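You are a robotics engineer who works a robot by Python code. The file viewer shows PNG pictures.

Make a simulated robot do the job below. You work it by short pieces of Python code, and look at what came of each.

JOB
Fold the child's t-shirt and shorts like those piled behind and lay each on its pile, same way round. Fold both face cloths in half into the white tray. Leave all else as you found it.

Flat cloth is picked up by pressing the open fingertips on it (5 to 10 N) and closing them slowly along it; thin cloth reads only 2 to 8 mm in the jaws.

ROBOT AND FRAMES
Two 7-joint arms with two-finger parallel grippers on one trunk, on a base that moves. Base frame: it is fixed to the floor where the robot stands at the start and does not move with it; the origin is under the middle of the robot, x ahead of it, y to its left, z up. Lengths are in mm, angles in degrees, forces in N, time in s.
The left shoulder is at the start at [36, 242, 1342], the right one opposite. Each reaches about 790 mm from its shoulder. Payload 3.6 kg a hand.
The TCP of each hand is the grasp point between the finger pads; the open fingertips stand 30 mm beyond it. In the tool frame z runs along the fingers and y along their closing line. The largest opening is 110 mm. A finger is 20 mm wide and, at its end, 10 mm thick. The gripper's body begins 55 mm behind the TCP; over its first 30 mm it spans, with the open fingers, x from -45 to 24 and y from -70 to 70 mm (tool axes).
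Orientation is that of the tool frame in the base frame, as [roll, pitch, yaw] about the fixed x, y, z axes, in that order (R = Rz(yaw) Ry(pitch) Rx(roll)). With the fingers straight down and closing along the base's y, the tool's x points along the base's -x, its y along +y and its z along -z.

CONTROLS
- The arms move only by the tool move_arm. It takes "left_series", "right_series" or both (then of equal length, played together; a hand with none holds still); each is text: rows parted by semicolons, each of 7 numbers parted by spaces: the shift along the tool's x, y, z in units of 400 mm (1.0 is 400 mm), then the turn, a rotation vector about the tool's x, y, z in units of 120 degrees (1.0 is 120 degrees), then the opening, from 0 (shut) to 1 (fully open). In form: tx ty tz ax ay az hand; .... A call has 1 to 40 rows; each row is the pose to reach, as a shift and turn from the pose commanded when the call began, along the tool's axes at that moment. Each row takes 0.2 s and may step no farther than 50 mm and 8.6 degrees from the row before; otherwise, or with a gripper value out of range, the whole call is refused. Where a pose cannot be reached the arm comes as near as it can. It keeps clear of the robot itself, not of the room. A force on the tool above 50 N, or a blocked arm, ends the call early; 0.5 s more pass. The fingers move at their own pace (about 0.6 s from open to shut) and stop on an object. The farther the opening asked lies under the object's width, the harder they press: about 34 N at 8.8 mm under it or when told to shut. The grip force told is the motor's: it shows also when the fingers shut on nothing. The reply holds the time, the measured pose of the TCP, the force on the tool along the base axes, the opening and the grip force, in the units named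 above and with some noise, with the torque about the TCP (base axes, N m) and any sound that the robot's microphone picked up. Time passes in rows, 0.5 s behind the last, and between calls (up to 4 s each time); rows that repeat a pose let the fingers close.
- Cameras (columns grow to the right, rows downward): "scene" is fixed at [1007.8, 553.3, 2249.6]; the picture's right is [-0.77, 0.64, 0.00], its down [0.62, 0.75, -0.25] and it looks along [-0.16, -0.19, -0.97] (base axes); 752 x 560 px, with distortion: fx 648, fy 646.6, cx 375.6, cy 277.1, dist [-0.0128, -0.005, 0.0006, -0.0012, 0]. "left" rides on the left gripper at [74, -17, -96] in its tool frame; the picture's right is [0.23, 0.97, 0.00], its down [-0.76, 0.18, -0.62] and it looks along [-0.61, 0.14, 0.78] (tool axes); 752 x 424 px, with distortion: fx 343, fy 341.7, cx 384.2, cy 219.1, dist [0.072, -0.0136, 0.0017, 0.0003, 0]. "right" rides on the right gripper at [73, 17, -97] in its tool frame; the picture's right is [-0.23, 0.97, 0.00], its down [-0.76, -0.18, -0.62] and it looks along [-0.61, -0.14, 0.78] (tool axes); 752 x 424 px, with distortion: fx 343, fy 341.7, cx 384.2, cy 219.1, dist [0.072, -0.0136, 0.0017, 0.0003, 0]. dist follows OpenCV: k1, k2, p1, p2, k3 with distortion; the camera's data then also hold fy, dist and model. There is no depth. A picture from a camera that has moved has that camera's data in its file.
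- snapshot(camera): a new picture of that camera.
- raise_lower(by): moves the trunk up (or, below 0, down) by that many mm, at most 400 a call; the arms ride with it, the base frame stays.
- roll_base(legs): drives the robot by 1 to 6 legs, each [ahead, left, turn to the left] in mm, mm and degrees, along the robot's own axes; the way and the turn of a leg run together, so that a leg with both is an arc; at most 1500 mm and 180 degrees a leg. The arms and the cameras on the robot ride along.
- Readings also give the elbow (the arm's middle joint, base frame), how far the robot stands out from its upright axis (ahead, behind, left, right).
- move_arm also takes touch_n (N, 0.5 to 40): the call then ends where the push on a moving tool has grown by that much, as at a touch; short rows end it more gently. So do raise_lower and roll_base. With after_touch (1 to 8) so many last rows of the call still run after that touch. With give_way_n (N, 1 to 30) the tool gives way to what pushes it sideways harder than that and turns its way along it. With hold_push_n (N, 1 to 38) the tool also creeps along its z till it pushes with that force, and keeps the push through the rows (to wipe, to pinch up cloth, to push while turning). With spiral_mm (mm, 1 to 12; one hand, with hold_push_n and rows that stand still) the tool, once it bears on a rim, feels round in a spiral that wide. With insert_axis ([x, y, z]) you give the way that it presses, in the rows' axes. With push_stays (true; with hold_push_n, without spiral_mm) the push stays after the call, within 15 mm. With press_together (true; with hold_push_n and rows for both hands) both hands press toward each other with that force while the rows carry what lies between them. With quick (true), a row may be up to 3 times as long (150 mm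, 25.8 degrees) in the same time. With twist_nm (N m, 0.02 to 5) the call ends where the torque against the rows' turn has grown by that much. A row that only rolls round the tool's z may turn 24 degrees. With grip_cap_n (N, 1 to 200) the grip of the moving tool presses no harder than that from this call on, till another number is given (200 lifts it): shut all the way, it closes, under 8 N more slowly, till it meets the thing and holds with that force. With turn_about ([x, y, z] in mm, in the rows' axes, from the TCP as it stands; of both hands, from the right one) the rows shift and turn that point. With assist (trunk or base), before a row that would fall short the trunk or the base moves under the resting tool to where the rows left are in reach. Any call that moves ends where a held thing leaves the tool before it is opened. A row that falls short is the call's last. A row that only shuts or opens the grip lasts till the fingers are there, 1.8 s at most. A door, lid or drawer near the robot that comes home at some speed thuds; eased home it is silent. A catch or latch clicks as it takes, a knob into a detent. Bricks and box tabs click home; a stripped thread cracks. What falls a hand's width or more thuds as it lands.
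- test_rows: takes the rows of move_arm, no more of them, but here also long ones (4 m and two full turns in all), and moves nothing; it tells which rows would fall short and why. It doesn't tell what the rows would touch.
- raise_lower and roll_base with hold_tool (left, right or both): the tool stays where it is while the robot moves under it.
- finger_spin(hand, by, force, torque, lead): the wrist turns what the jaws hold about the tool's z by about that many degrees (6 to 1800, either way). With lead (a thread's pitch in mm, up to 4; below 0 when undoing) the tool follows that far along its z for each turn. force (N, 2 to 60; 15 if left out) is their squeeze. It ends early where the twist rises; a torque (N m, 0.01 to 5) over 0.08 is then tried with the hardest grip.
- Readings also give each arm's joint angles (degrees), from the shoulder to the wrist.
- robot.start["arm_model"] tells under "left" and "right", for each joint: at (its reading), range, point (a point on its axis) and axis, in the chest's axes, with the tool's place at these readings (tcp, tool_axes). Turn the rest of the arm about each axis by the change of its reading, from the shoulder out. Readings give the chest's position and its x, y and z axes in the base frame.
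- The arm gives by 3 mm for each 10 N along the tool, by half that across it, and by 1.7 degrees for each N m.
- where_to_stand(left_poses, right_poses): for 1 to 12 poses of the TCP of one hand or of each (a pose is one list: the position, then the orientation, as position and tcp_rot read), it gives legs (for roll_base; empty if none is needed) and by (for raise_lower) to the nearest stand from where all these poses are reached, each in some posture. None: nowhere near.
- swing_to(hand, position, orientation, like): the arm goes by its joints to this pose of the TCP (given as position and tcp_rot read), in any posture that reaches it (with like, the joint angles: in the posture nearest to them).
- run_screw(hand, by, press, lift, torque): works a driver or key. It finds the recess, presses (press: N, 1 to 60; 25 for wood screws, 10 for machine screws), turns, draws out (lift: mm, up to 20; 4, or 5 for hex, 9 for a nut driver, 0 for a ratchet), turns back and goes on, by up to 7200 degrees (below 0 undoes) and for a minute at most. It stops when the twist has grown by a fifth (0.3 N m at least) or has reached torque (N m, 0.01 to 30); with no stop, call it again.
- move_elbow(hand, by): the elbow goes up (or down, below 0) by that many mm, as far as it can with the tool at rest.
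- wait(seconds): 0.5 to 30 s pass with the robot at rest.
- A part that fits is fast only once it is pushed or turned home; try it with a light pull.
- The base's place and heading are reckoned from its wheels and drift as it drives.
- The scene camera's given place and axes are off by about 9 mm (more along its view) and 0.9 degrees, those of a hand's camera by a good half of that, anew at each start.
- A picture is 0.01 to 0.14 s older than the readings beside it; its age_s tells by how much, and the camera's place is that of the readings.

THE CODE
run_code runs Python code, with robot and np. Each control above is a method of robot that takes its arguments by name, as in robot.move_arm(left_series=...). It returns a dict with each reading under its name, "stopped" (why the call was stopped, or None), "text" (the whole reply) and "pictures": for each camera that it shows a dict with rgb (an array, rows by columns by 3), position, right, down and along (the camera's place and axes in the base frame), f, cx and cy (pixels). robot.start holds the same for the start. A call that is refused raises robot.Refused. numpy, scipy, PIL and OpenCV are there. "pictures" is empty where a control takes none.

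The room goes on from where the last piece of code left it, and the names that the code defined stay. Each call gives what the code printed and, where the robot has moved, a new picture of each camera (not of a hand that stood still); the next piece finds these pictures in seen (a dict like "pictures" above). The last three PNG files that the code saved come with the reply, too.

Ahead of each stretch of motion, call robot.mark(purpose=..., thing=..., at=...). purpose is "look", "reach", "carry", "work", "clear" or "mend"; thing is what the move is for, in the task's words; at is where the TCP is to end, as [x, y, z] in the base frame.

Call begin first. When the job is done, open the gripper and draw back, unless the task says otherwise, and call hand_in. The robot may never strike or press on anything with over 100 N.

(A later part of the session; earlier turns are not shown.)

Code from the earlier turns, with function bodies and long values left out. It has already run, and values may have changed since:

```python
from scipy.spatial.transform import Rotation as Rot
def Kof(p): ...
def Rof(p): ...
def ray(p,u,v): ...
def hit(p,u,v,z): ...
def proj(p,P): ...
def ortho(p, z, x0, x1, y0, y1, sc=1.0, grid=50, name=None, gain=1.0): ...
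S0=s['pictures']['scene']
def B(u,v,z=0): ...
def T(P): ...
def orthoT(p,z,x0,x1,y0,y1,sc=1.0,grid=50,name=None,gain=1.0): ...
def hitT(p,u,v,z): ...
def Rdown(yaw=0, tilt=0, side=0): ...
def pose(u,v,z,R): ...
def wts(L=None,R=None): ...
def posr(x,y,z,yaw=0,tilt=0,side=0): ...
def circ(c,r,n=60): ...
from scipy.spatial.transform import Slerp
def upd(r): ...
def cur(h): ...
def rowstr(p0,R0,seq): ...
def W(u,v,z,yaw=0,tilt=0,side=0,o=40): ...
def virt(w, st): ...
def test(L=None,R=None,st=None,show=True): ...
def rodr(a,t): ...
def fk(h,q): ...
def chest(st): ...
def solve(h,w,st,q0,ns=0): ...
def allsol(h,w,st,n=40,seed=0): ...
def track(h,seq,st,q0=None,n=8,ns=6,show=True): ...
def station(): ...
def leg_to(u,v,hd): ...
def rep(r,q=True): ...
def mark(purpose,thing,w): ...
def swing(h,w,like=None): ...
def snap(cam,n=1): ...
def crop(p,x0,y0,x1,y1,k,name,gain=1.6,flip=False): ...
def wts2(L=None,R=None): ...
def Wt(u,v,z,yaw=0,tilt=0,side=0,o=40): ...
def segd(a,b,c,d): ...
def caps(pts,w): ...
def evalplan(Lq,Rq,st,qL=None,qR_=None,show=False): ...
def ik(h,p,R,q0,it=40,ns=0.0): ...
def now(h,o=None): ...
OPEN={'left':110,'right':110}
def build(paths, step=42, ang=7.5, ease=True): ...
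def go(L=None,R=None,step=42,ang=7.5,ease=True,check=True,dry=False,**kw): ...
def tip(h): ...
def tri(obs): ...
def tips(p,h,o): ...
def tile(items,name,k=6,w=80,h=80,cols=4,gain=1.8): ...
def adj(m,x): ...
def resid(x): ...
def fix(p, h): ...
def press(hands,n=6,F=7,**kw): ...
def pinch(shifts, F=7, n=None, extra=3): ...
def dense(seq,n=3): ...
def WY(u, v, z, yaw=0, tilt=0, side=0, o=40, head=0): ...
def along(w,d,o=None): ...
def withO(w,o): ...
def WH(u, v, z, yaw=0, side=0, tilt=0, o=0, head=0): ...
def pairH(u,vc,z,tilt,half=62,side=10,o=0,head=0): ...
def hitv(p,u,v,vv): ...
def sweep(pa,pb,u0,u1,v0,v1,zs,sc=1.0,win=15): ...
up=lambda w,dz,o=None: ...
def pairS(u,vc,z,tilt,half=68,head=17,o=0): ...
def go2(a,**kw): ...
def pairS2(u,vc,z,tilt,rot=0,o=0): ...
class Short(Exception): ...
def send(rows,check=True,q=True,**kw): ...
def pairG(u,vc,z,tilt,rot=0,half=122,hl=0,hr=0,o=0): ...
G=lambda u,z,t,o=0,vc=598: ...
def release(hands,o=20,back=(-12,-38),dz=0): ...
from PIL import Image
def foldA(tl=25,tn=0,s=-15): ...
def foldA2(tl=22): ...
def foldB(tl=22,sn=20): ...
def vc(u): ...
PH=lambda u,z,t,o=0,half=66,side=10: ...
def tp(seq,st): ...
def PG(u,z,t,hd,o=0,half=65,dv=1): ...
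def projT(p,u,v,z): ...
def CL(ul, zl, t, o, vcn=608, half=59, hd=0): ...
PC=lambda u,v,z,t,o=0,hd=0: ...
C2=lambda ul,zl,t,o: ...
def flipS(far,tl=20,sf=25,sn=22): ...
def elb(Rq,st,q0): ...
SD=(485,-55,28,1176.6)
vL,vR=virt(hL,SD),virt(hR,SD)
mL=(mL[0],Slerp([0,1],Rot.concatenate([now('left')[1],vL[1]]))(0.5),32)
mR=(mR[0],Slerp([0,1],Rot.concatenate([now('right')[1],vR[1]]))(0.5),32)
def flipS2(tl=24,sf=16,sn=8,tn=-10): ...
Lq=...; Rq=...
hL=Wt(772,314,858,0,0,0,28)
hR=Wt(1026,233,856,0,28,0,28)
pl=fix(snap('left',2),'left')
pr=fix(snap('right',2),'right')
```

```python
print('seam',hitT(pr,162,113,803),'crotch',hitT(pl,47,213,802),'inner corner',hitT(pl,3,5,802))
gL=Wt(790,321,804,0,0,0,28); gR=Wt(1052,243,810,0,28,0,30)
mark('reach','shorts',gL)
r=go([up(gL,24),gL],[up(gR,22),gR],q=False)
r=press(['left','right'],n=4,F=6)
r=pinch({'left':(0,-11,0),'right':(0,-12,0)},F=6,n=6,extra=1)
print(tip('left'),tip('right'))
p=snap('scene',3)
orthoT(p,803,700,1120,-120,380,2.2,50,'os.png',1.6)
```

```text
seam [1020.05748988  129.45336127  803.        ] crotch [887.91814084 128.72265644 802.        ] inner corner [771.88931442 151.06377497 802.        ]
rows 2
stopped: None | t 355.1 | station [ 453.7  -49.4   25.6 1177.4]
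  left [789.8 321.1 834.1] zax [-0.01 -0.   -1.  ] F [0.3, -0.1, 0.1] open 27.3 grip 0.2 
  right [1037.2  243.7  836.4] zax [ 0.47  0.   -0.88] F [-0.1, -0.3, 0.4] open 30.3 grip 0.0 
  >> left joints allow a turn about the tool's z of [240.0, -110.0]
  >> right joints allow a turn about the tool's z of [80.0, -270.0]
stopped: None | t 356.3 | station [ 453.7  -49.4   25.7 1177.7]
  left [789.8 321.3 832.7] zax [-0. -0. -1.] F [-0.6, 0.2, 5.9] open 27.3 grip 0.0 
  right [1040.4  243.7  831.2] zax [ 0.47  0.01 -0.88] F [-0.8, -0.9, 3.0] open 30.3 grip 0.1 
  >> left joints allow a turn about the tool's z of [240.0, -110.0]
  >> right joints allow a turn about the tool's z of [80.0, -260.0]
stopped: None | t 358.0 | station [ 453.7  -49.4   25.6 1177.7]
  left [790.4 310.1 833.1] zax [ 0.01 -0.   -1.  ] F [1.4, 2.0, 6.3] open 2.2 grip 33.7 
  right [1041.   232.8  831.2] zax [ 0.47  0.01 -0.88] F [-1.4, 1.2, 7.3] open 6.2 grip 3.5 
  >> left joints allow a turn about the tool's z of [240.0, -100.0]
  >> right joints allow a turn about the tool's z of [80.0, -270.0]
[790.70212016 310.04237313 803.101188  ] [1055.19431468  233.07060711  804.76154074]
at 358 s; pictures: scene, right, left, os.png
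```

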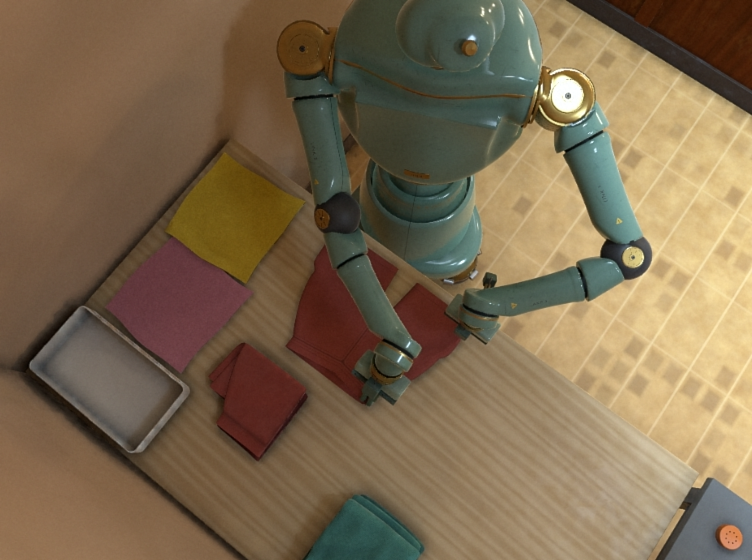

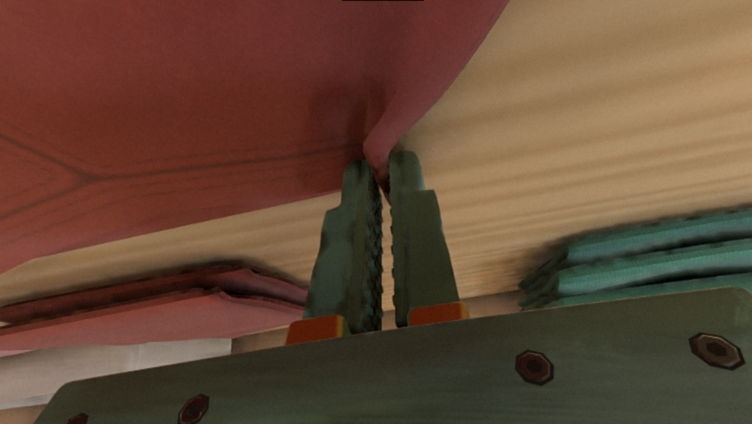

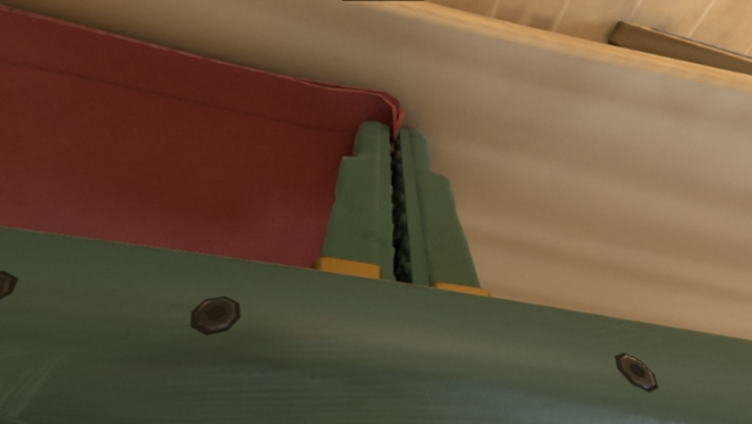

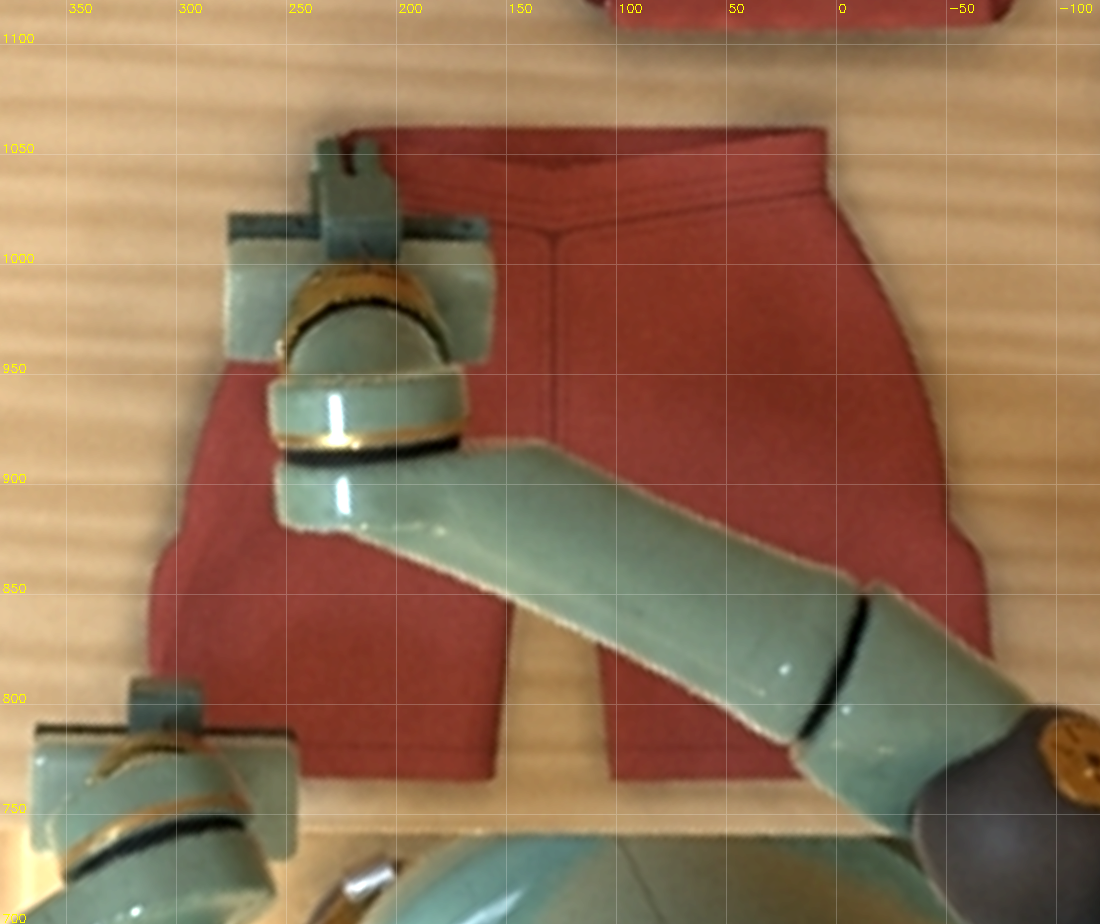

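```python
tl=28
Rq=[Wt(1055,225,826,0,tl,1,0),Wt(1055,198,863,0,tl,4,0),Wt(1055,135,889,0,tl,9,0),Wt(1055,72,863,0,tl,15,0),Wt(1055,38,823,0,tl,18,0)]
Lq=[Wt(790.5,298,836,0,0,1,0),Wt(790.5,254,906,0,0,3,0),Wt(790.5,134,962,0,0,6,0),Wt(790.5,14,904,0,0,9,0),Wt(790.5,-42,822,0,0,11,0)]
print(evalplan(dense([now('left')]+Lq,2),dense([now('right')]+Rq,2),station()),elb(Rq,station(),None))
mark('work','shorts',Lq[-1])
r=go(Lq,Rq,step=32,ang=5)
p=snap('scene',3); pl=fix(snap('left',2),'left'); pr=fix(snap('right',2),'right')
orthoT(p,806,700,1120,-160,340,2.2,50,'os.png',1.6)
Image.fromarray(np.clip(np.vstack([np.rot90(pl['rgb'],2),np.rot90(pr['rgb'],2)])*1.4,0,255).astype(np.uint8)).resize((1128,1272)).save('hc.png')
```

```text
(19, 47, 87, 3) -297
rows 16
stopped: None | t 361.8 | station [ 453.7  -49.4   25.7 1177.5]
  left [788.9 -48.  849.7] zax [-0.01  0.19 -0.98] F [1.3, 1.2, -0.1] open 2.2 grip 34.1 q [  90.  -23. -109.   82.  114. -102.  114.] elbow [ 725.  185. 1121.]
  right [1040.8   28.7  845.2] zax [ 0.46  0.27 -0.84] F [-1.3, -0.6, 0.5] open 3.6 grip 33.7 q [ 37.  25. -35. 102.  50. -99.  98.] elbow [ 820. -269.  931.]
  >> left joints allow a turn about the tool's z of [190.0, -50.0]
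  >> right joints allow a turn about the tool's z of [60.0, -300.0]
at 362 s; pictures: scene, right, left, os.png, hc.png
```

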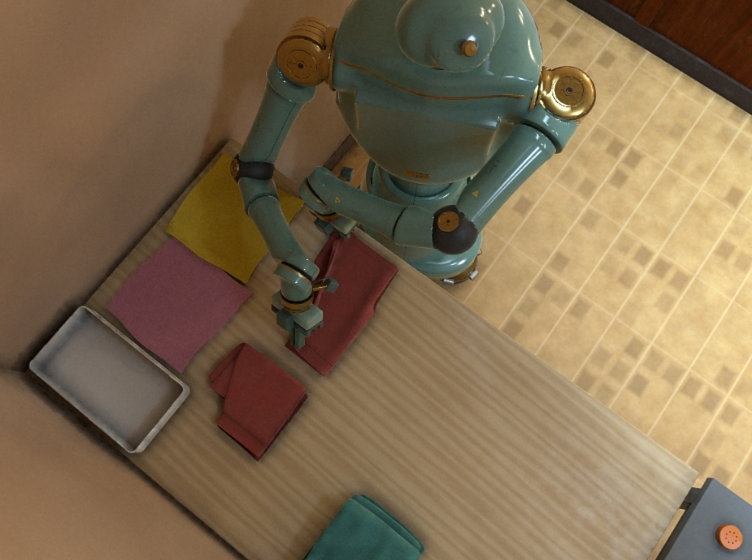

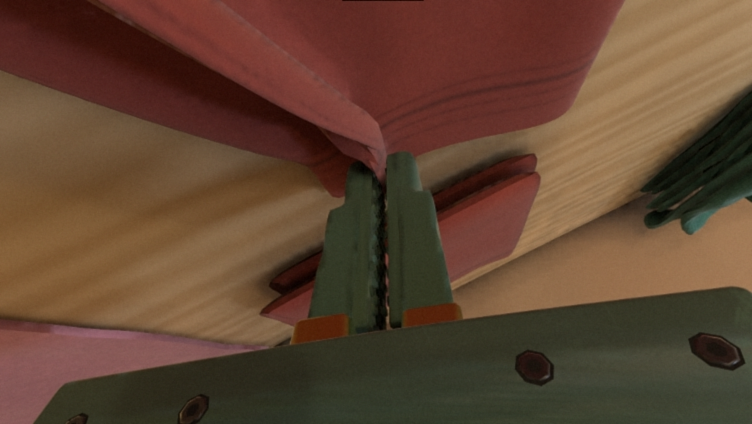

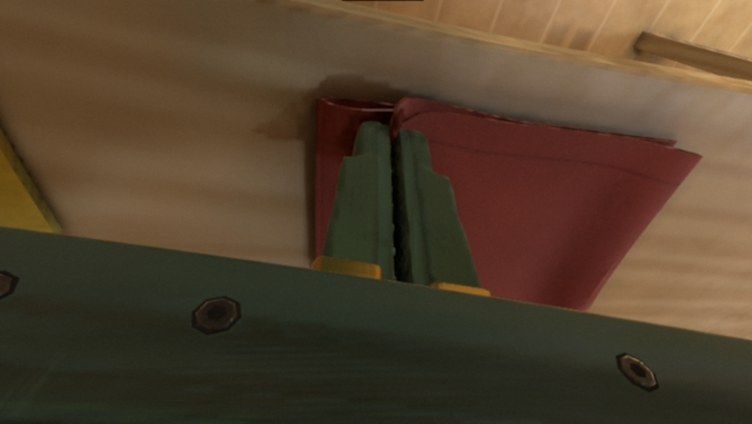

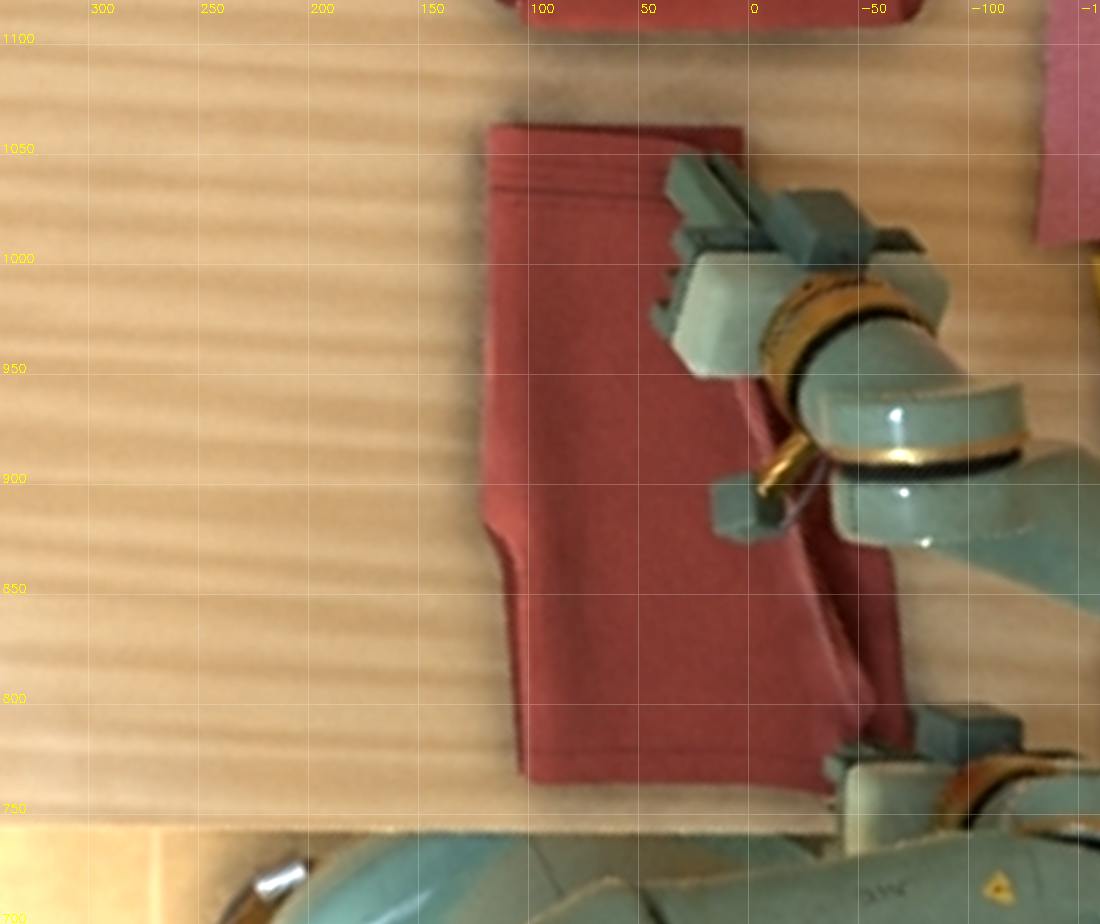

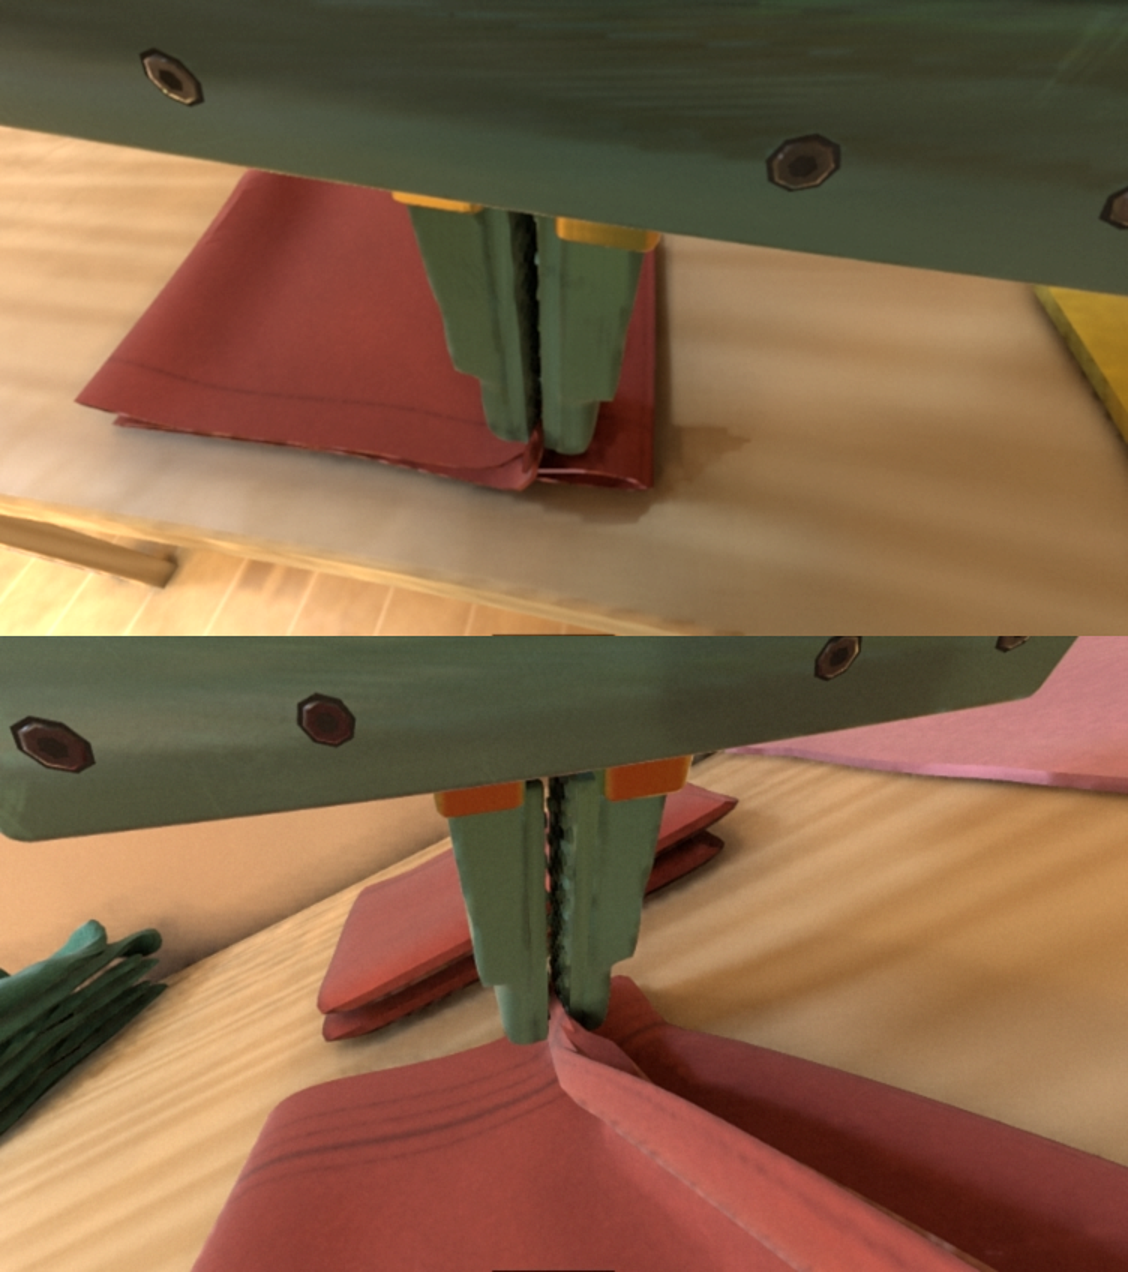

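```python
rows={'right':[Wt(1054,36,819,0,tl,18,0),Wt(1054,32,819,0,tl,18,12),Wt(1054,24,820,0,tl,18,20),Wt(1054,10,821,0,tl,18,20),Wt(1054,-4,828,0,tl,16,20),Wt(1056,-8,856,2,25,12,22),Wt(1060,0,885,6,20,8,24)],
      'left':[Wt(794,-43,815,0,0,11,0),Wt(794,-47,814,0,0,10,12),Wt(794,-55,814,0,0,8,20),Wt(794,-68,815,0,0,6,20),Wt(794,-78,824,0,0,4,20),Wt(798,-62,858,0,0,2,22),Wt(812,-25,882,-5,0,0,24)]}
mark('clear','shorts',rows['left'][-1])
r=send(rows)
p=snap('scene',3); pl=fix(snap('left',2),'left'); pr=fix(snap('right',2),'right')
orthoT(p,806,700,1120,-160,340,2.2,50,'os.png',1.6)
Image.fromarray(np.clip(np.vstack([np.rot90(pl['rgb'],2),np.rot90(pr['rgb'],2)])*1.4,0,255).astype(np.uint8)).resize((1128,1272)).save('hc.png')
```

```text
stopped: None | t 364.4 | station [ 453.7  -49.4   25.7 1177.1]
  left [812.4 -24.4 910.8] zax [-0.  0. -1.] F [-0.1, 0.0, 0.1] open 22.5 grip 0.1 q [  90.  -11.  -96.   91.  114. -105.  105.] elbow [ 722.  249. 1124.]
  right [1049.8   -3.9  912.6] zax [ 0.34  0.14 -0.93] F [0.1, -0.4, 0.4] open 23.7 grip 0.1 q [  48.   28.  -34.  103.   78. -128.  103.] elbow [ 863. -264.  971.]
  >> left joints allow a turn about the tool's z of [300.0, -90.0]
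  >> right joints allow a turn about the tool's z of [80.0, -280.0]
at 364 s; pictures: scene, right, left, os.png, hc.png
```

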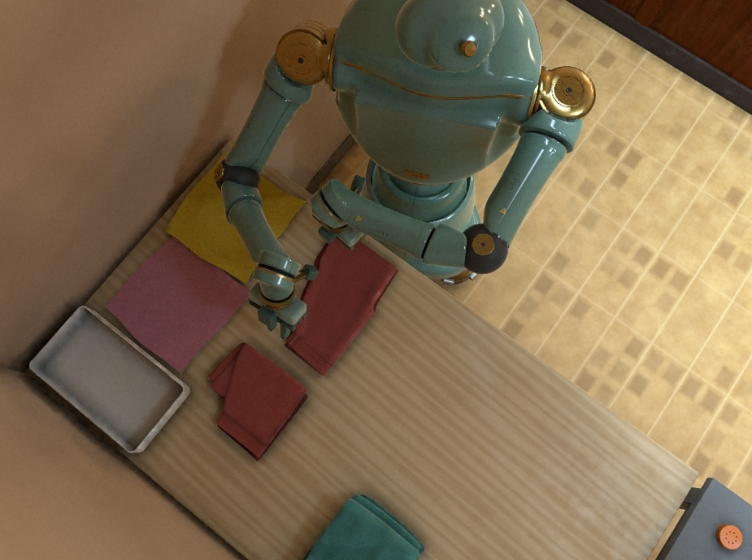

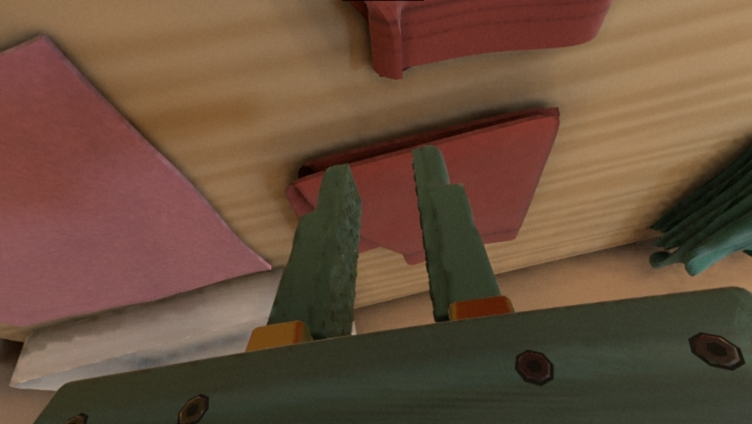

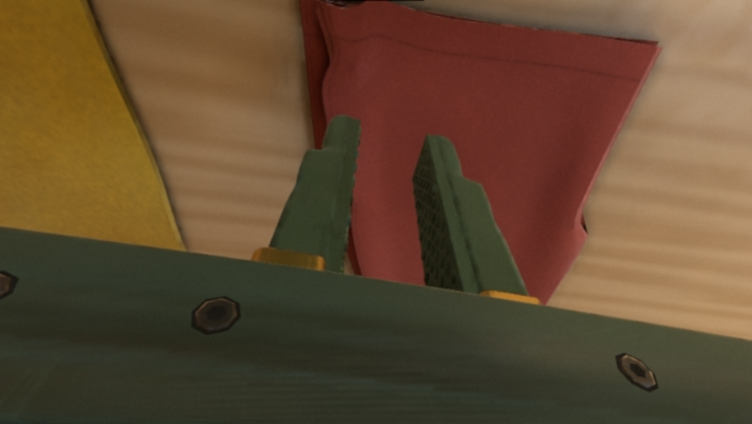

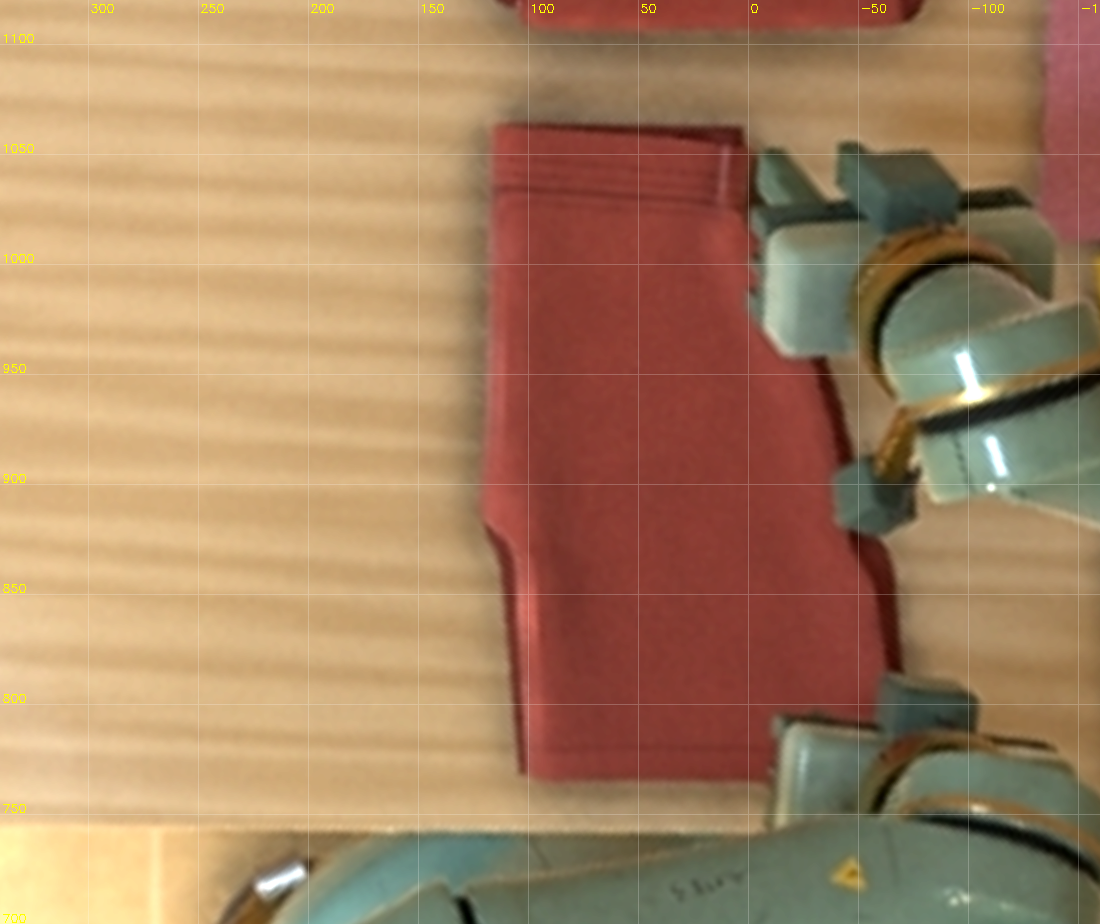

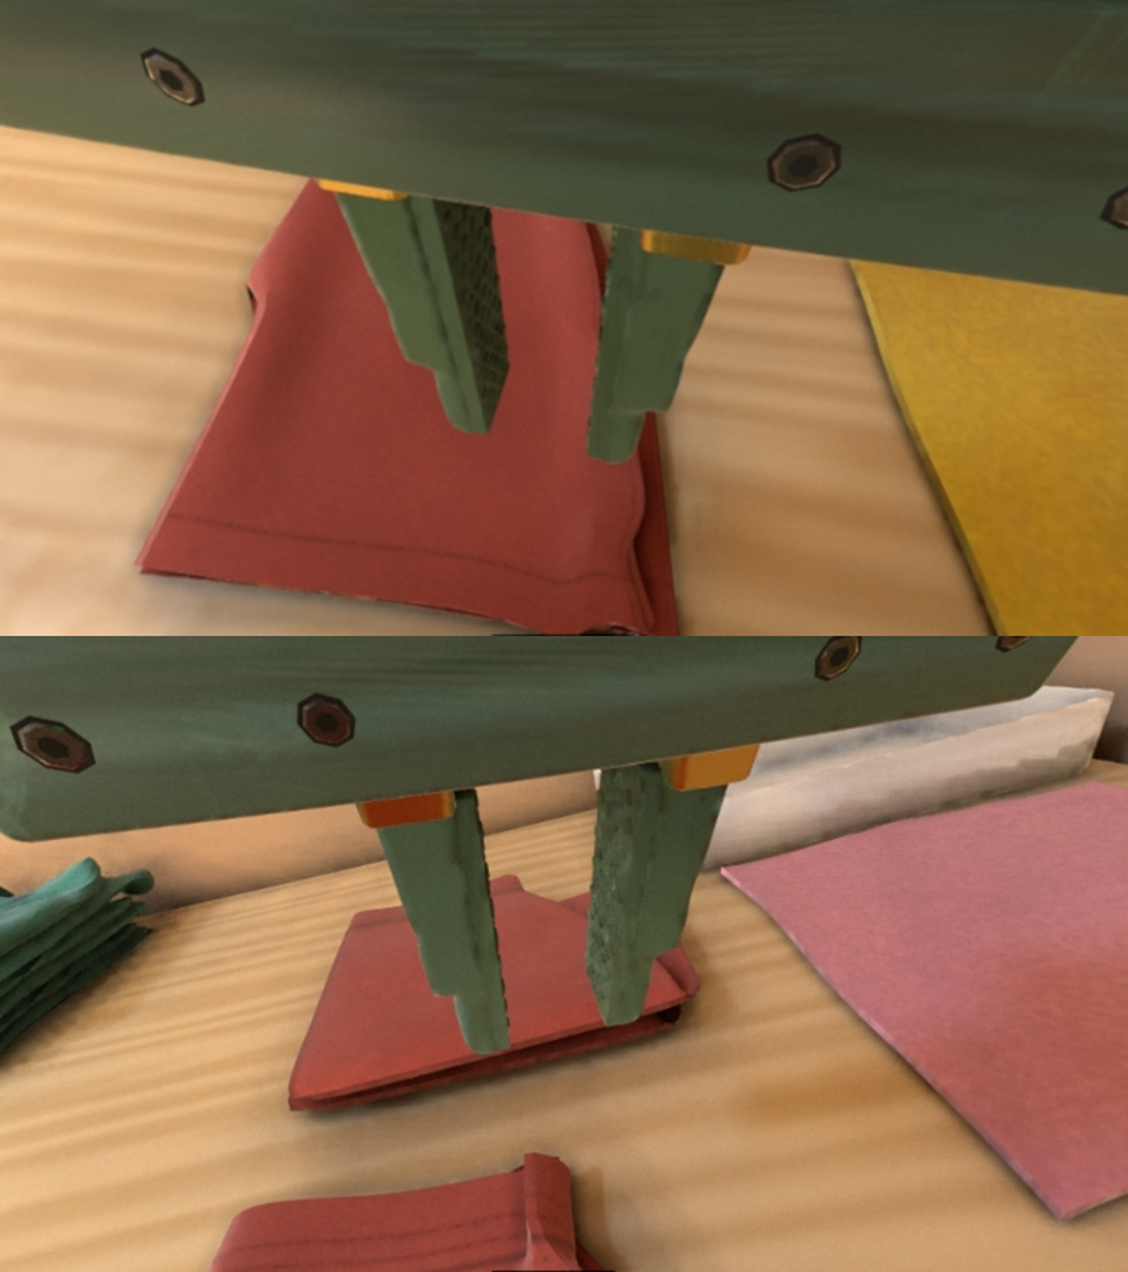

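```python
def PW(u,v,z,t,o=0,half=40,hd=0,sl=17,sr=9):
    d=Rot.from_euler('z',hd,degrees=True).apply([0,half,0])
    return WH(u+d[0],v+d[1],z,-90,-sl,t,o,hd),WH(u-d[0],v-d[1],z,90,sr,t,o,hd)
seqW=[PW(1050,66,865,-8,34),PW(1056,66,805,-8,34),PW(1050,66,900,0),PW(1100,64,1060,20),PW(1215,60,1135,35),PW(1110,60,1000,25),PW(1180,60,930,25),PW(1255,60,860,25),PW(1280,60,900,30,30)]
for st in [(612,62,0,1177.1),(612,90,0,1177.1)]:
    tp(seqW,st); print(elb([b for a,b in seqW],st,None))
```

```text
(612, 62, 0, 1177.1) (0, 44, 208, 32)
every row is in reach
-289
(612, 90, 0, 1177.1) (0, 44, 208, 30)
every row is in reach
-285
at 364 s; pictures: scene
```

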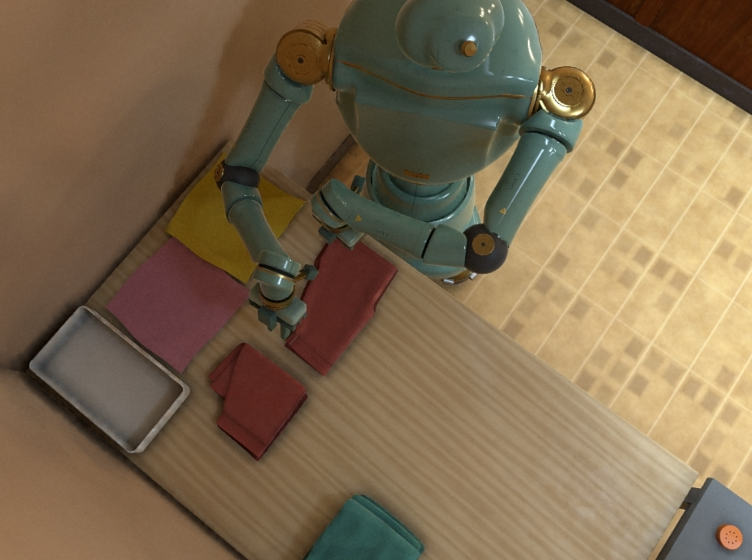

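```python
hL,hR=PW(1050,66,866,-8,34)
mark('reach','shorts',hL)
r=rep(robot.roll_base(legs=[leg_to(600,66,0)]))
def mid(h,w,u,v,z,f=0.5):
    R=Slerp([0,1],Rot.concatenate([now(h)[1],w[1]]))(f); return (B(u,v,z)-R.apply([0,0,30]),R,(OPEN[h]+w[2])/2)
Lq=[mid('left',hL,975,90,900,0.45),hL]; Rq=[mid('right',hR,1125,-95,900,0.55),hR]
print(evalplan(dense([now('left')]+Lq),dense([now('right')]+Rq),station()),elb(dense([now('right')]+Rq),station(),None))
r=go(Lq,Rq)
p=snap('scene',3); pl=fix(snap('left',2),'left'); pr=fix(snap('right',2),'right')
orthoT(pl,808,990,1150,-30,150,4.5,20,'ol.png',1.5); orthoT(pr,808,990,1150,-30,150,4.5,20,'or.png',1.5)
Image.fromarray(np.hstack([np.array(Image.open('ol.png')),np.array(Image.open('or.png'))])).save('olr.png')
orthoT(p,806,700,1320,-160,340,1.8,50,'os.png',1.6)
Image.fromarray(np.clip(np.vstack([pl['rgb'],pr['rgb']])*1.4,0,255).astype(np.uint8)).resize((1128,1272)).save('hc.png')
```

```text
stopped: None | t 367.0 | station [ 6.0050e+02  6.9400e+01 -2.0000e-01  1.1773e+03]
  left [934.3 -70.3 910.5] zax [-0.  0. -1.] F [0.3, -0.1, -0.5] open 22.5 grip 0.1 q [  90.  -12.  -96.   91.  114. -105.  105.] elbow [ 973.  215. 1124.]
  right [1157.4 -156.1  912. ] zax [ 0.37 -0.03 -0.93] F [0.2, -0.1, 0.4] open 23.7 grip 0.1 q [  49.   28.  -34.  103.   78. -128.  103.] elbow [ 874. -307.  971.]
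(0, 44, 113, 11) -325
rows 16
stopped: None | t 371.3 | station [ 6.0030e+02  6.9300e+01 -1.0000e-01  1.1774e+03]
  left [1052.7  116.   894.4] zax [-0.13 -0.29 -0.95] F [0.1, 0.0, -0.2] open 34.5 grip 0.0 q [  72.   28.  -74.   99.  112. -101.   10.] elbow [ 941.  425. 1052.]
  right [1053.    21.6  896.1] zax [-0.14  0.15 -0.98] F [-0.4, -0.1, 0.4] open 32.6 grip 0.1 q [  58.   14.  -52.   96.  116. -141.   28.] elbow [ 919. -229.  986.]
  >> left joints allow a turn about the tool's z of [190.0, -170.0]
  >> right joints allow a turn about the tool's z of [160.0, -210.0]
at 371 s; pictures: scene, right, left, olr.png, os.png, hc.png
```

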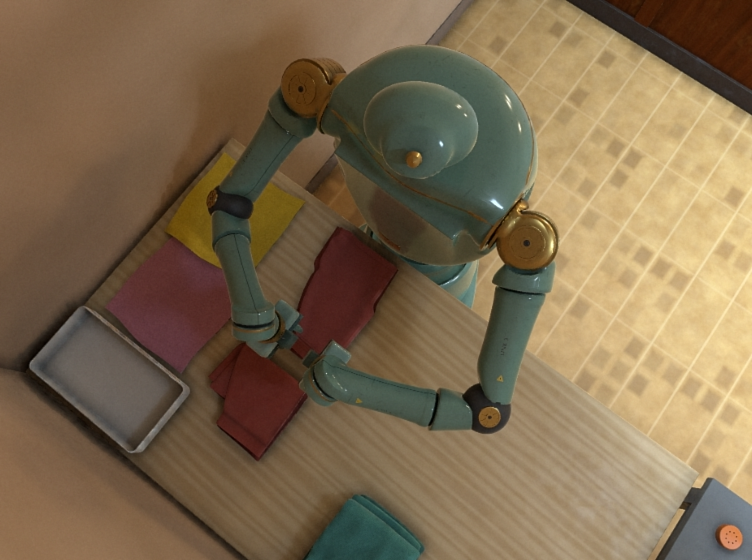

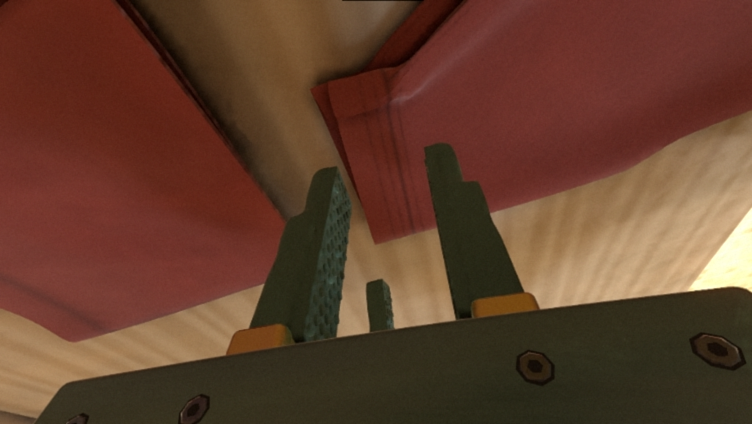

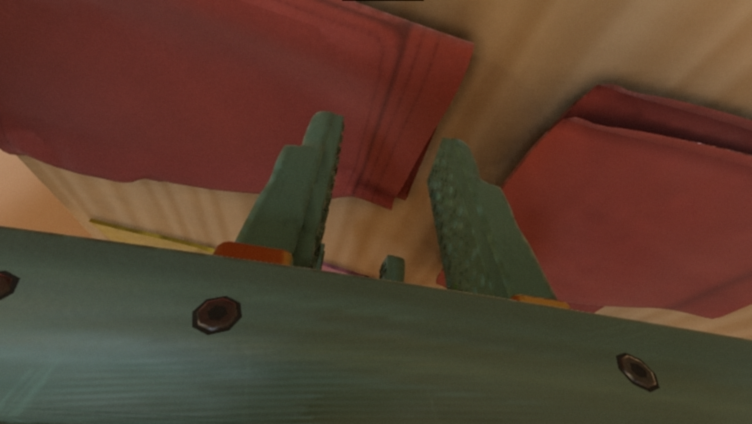

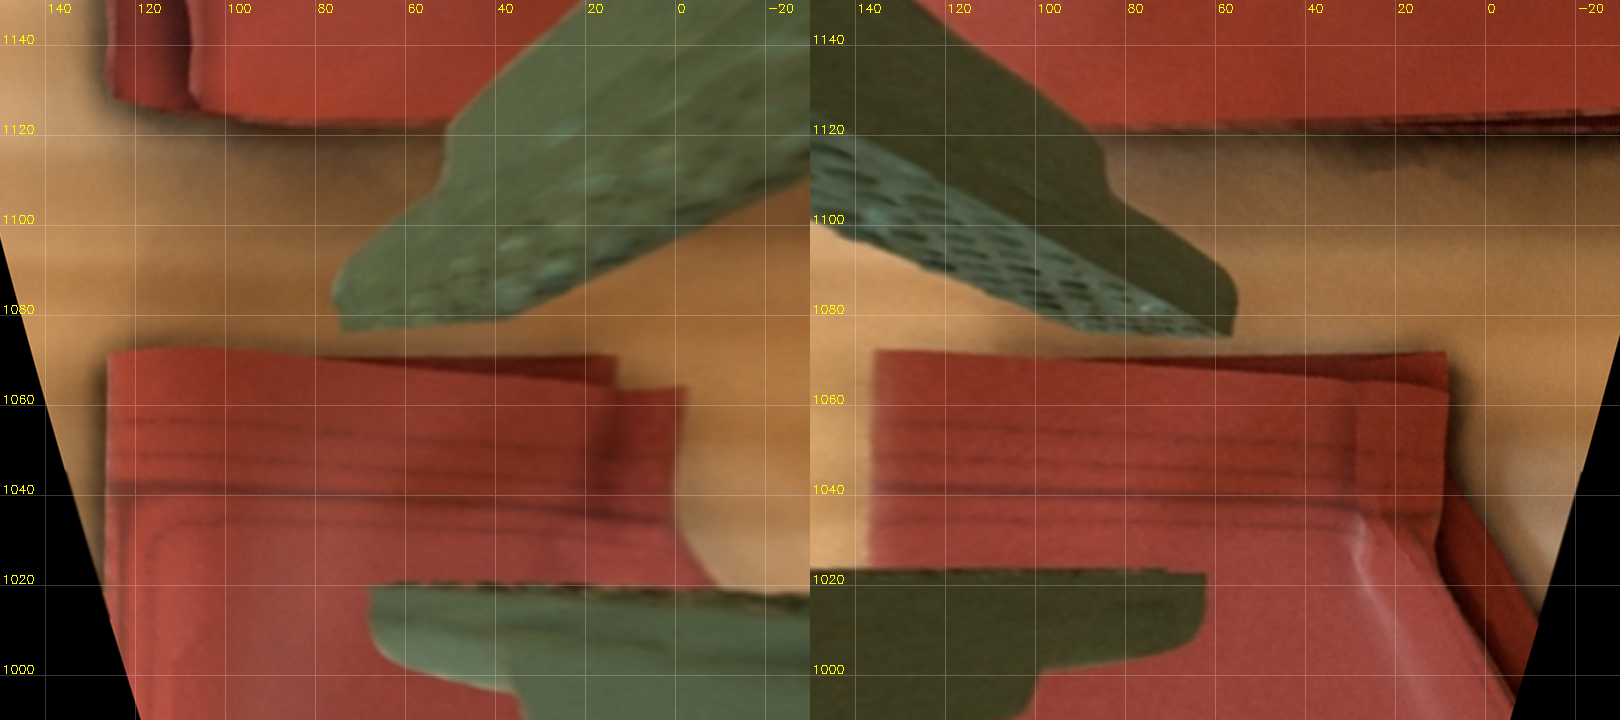

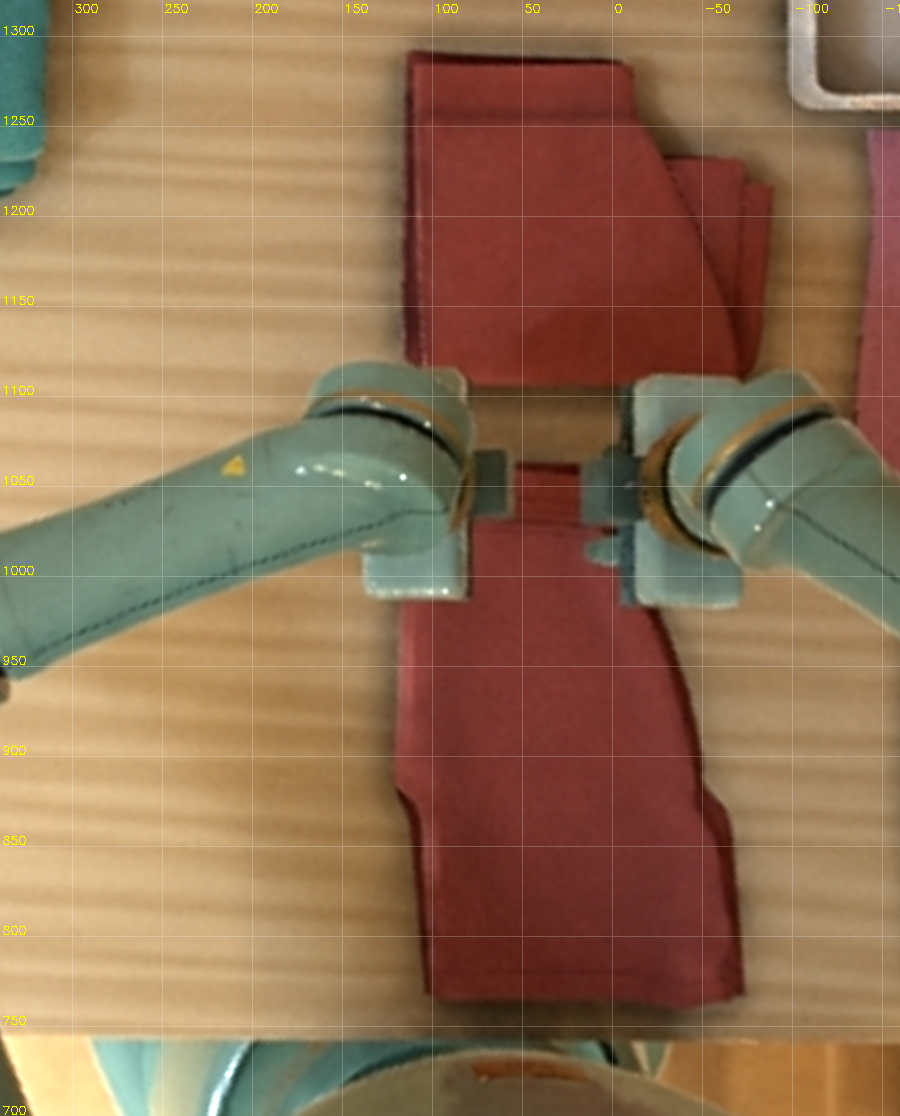

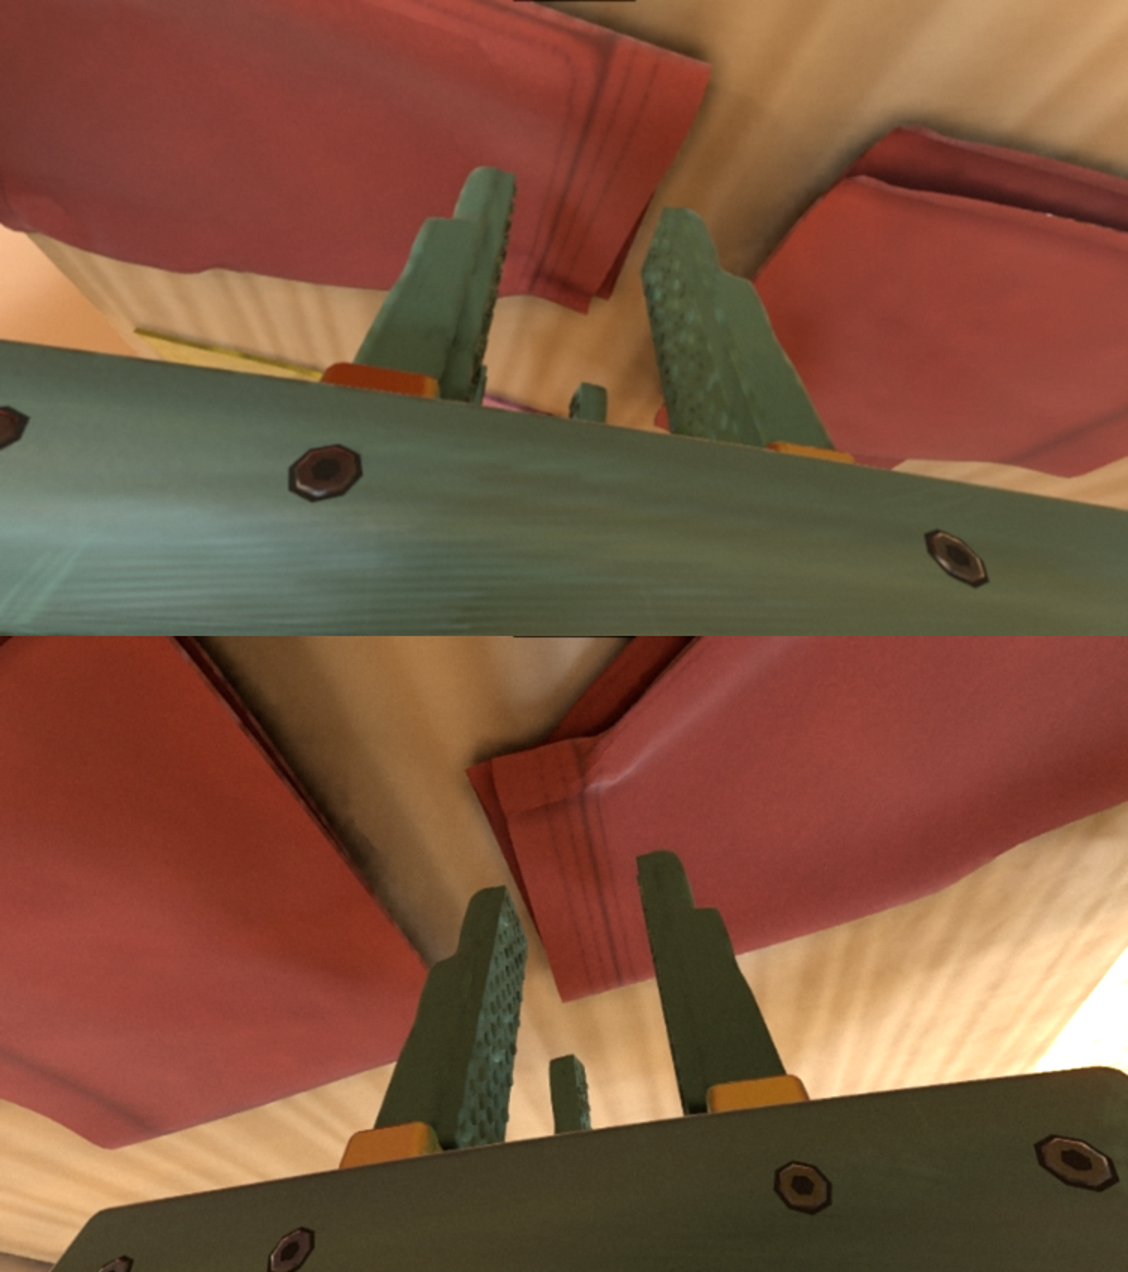

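```python
gL,gR=PW(1056.5,68,809,-7,39)
mark('reach','shorts',gL)
r=go([up(gL,26),gL],[up(gR,26),gR],q=False)
r=press(['left','right'],n=4,F=8)
print(tip('left'),tip('right'))
r=pinch({'left':(-8,0,0),'right':(-8,0,0)},F=8,n=8,extra=1)
print(tip('left'),tip('right'))
p=snap('scene',3); pl=fix(snap('left',2),'left'); pr=fix(snap('right',2),'right')
Image.fromarray(np.clip(np.vstack([pl['rgb'],pr['rgb']])*1.4,0,255).astype(np.uint8)).resize((1128,1272)).save('hc.png')
```

```text
rows 2
stopped: None | t 372.2 | station [ 6.0030e+02  6.9300e+01 -2.0000e-01  1.1778e+03]
  left [1060.5  116.7  837.9] zax [-0.12 -0.29 -0.95] F [0.5, 0.0, 0.4] open 38.6 grip 0.2 
  right [1060.    22.5  838.3] zax [-0.12  0.16 -0.98] F [-0.8, 0.1, 0.4] open 38.6 grip 0.0 
  >> left joints allow a turn about the tool's z of [180.0, -170.0]
  >> right joints allow a turn about the tool's z of [160.0, -190.0]
stopped: None | t 373.1 | station [ 6.0020e+02  6.9300e+01 -1.0000e-01  1.1781e+03]
  left [1059.8  116.   835.8] zax [-0.11 -0.29 -0.95] F [1.2, 3.2, 7.7] open 38.6 grip 0.1 
  right [1059.1   24.4  833. ] zax [-0.12  0.16 -0.98] F [-1.3, -2.3, 8.8] open 38.4 grip 0.1 
  >> left joints allow a turn about the tool's z of [170.0, -170.0]
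  >> right joints allow a turn about the tool's z of [160.0, -190.0]
[1056.46542891  107.21862514  807.30955078] [1055.52751658   29.1492058   803.59213081]
stopped: None | t 379.9 | station [ 6.0030e+02  6.9300e+01 -1.0000e-01  1.1779e+03]
  left [1052.4  114.4  835.7] zax [-0.12 -0.29 -0.95] F [2.1, 0.7, 9.8] open 10.8 grip 31.9 
  right [1052.3   24.6  835.6] zax [-0.12  0.16 -0.98] F [1.4, 2.2, 8.0] open 7.4 grip 10.3 
  >> left joints allow a turn about the tool's z of [180.0, -170.0]
  >> right joints allow a turn about the tool's z of [160.0, -190.0]
[1048.9485205   105.58700344  807.24339881] [1048.64596996   29.43873722  806.21942798]
at 380 s; pictures: scene, right, left, hc.png
```

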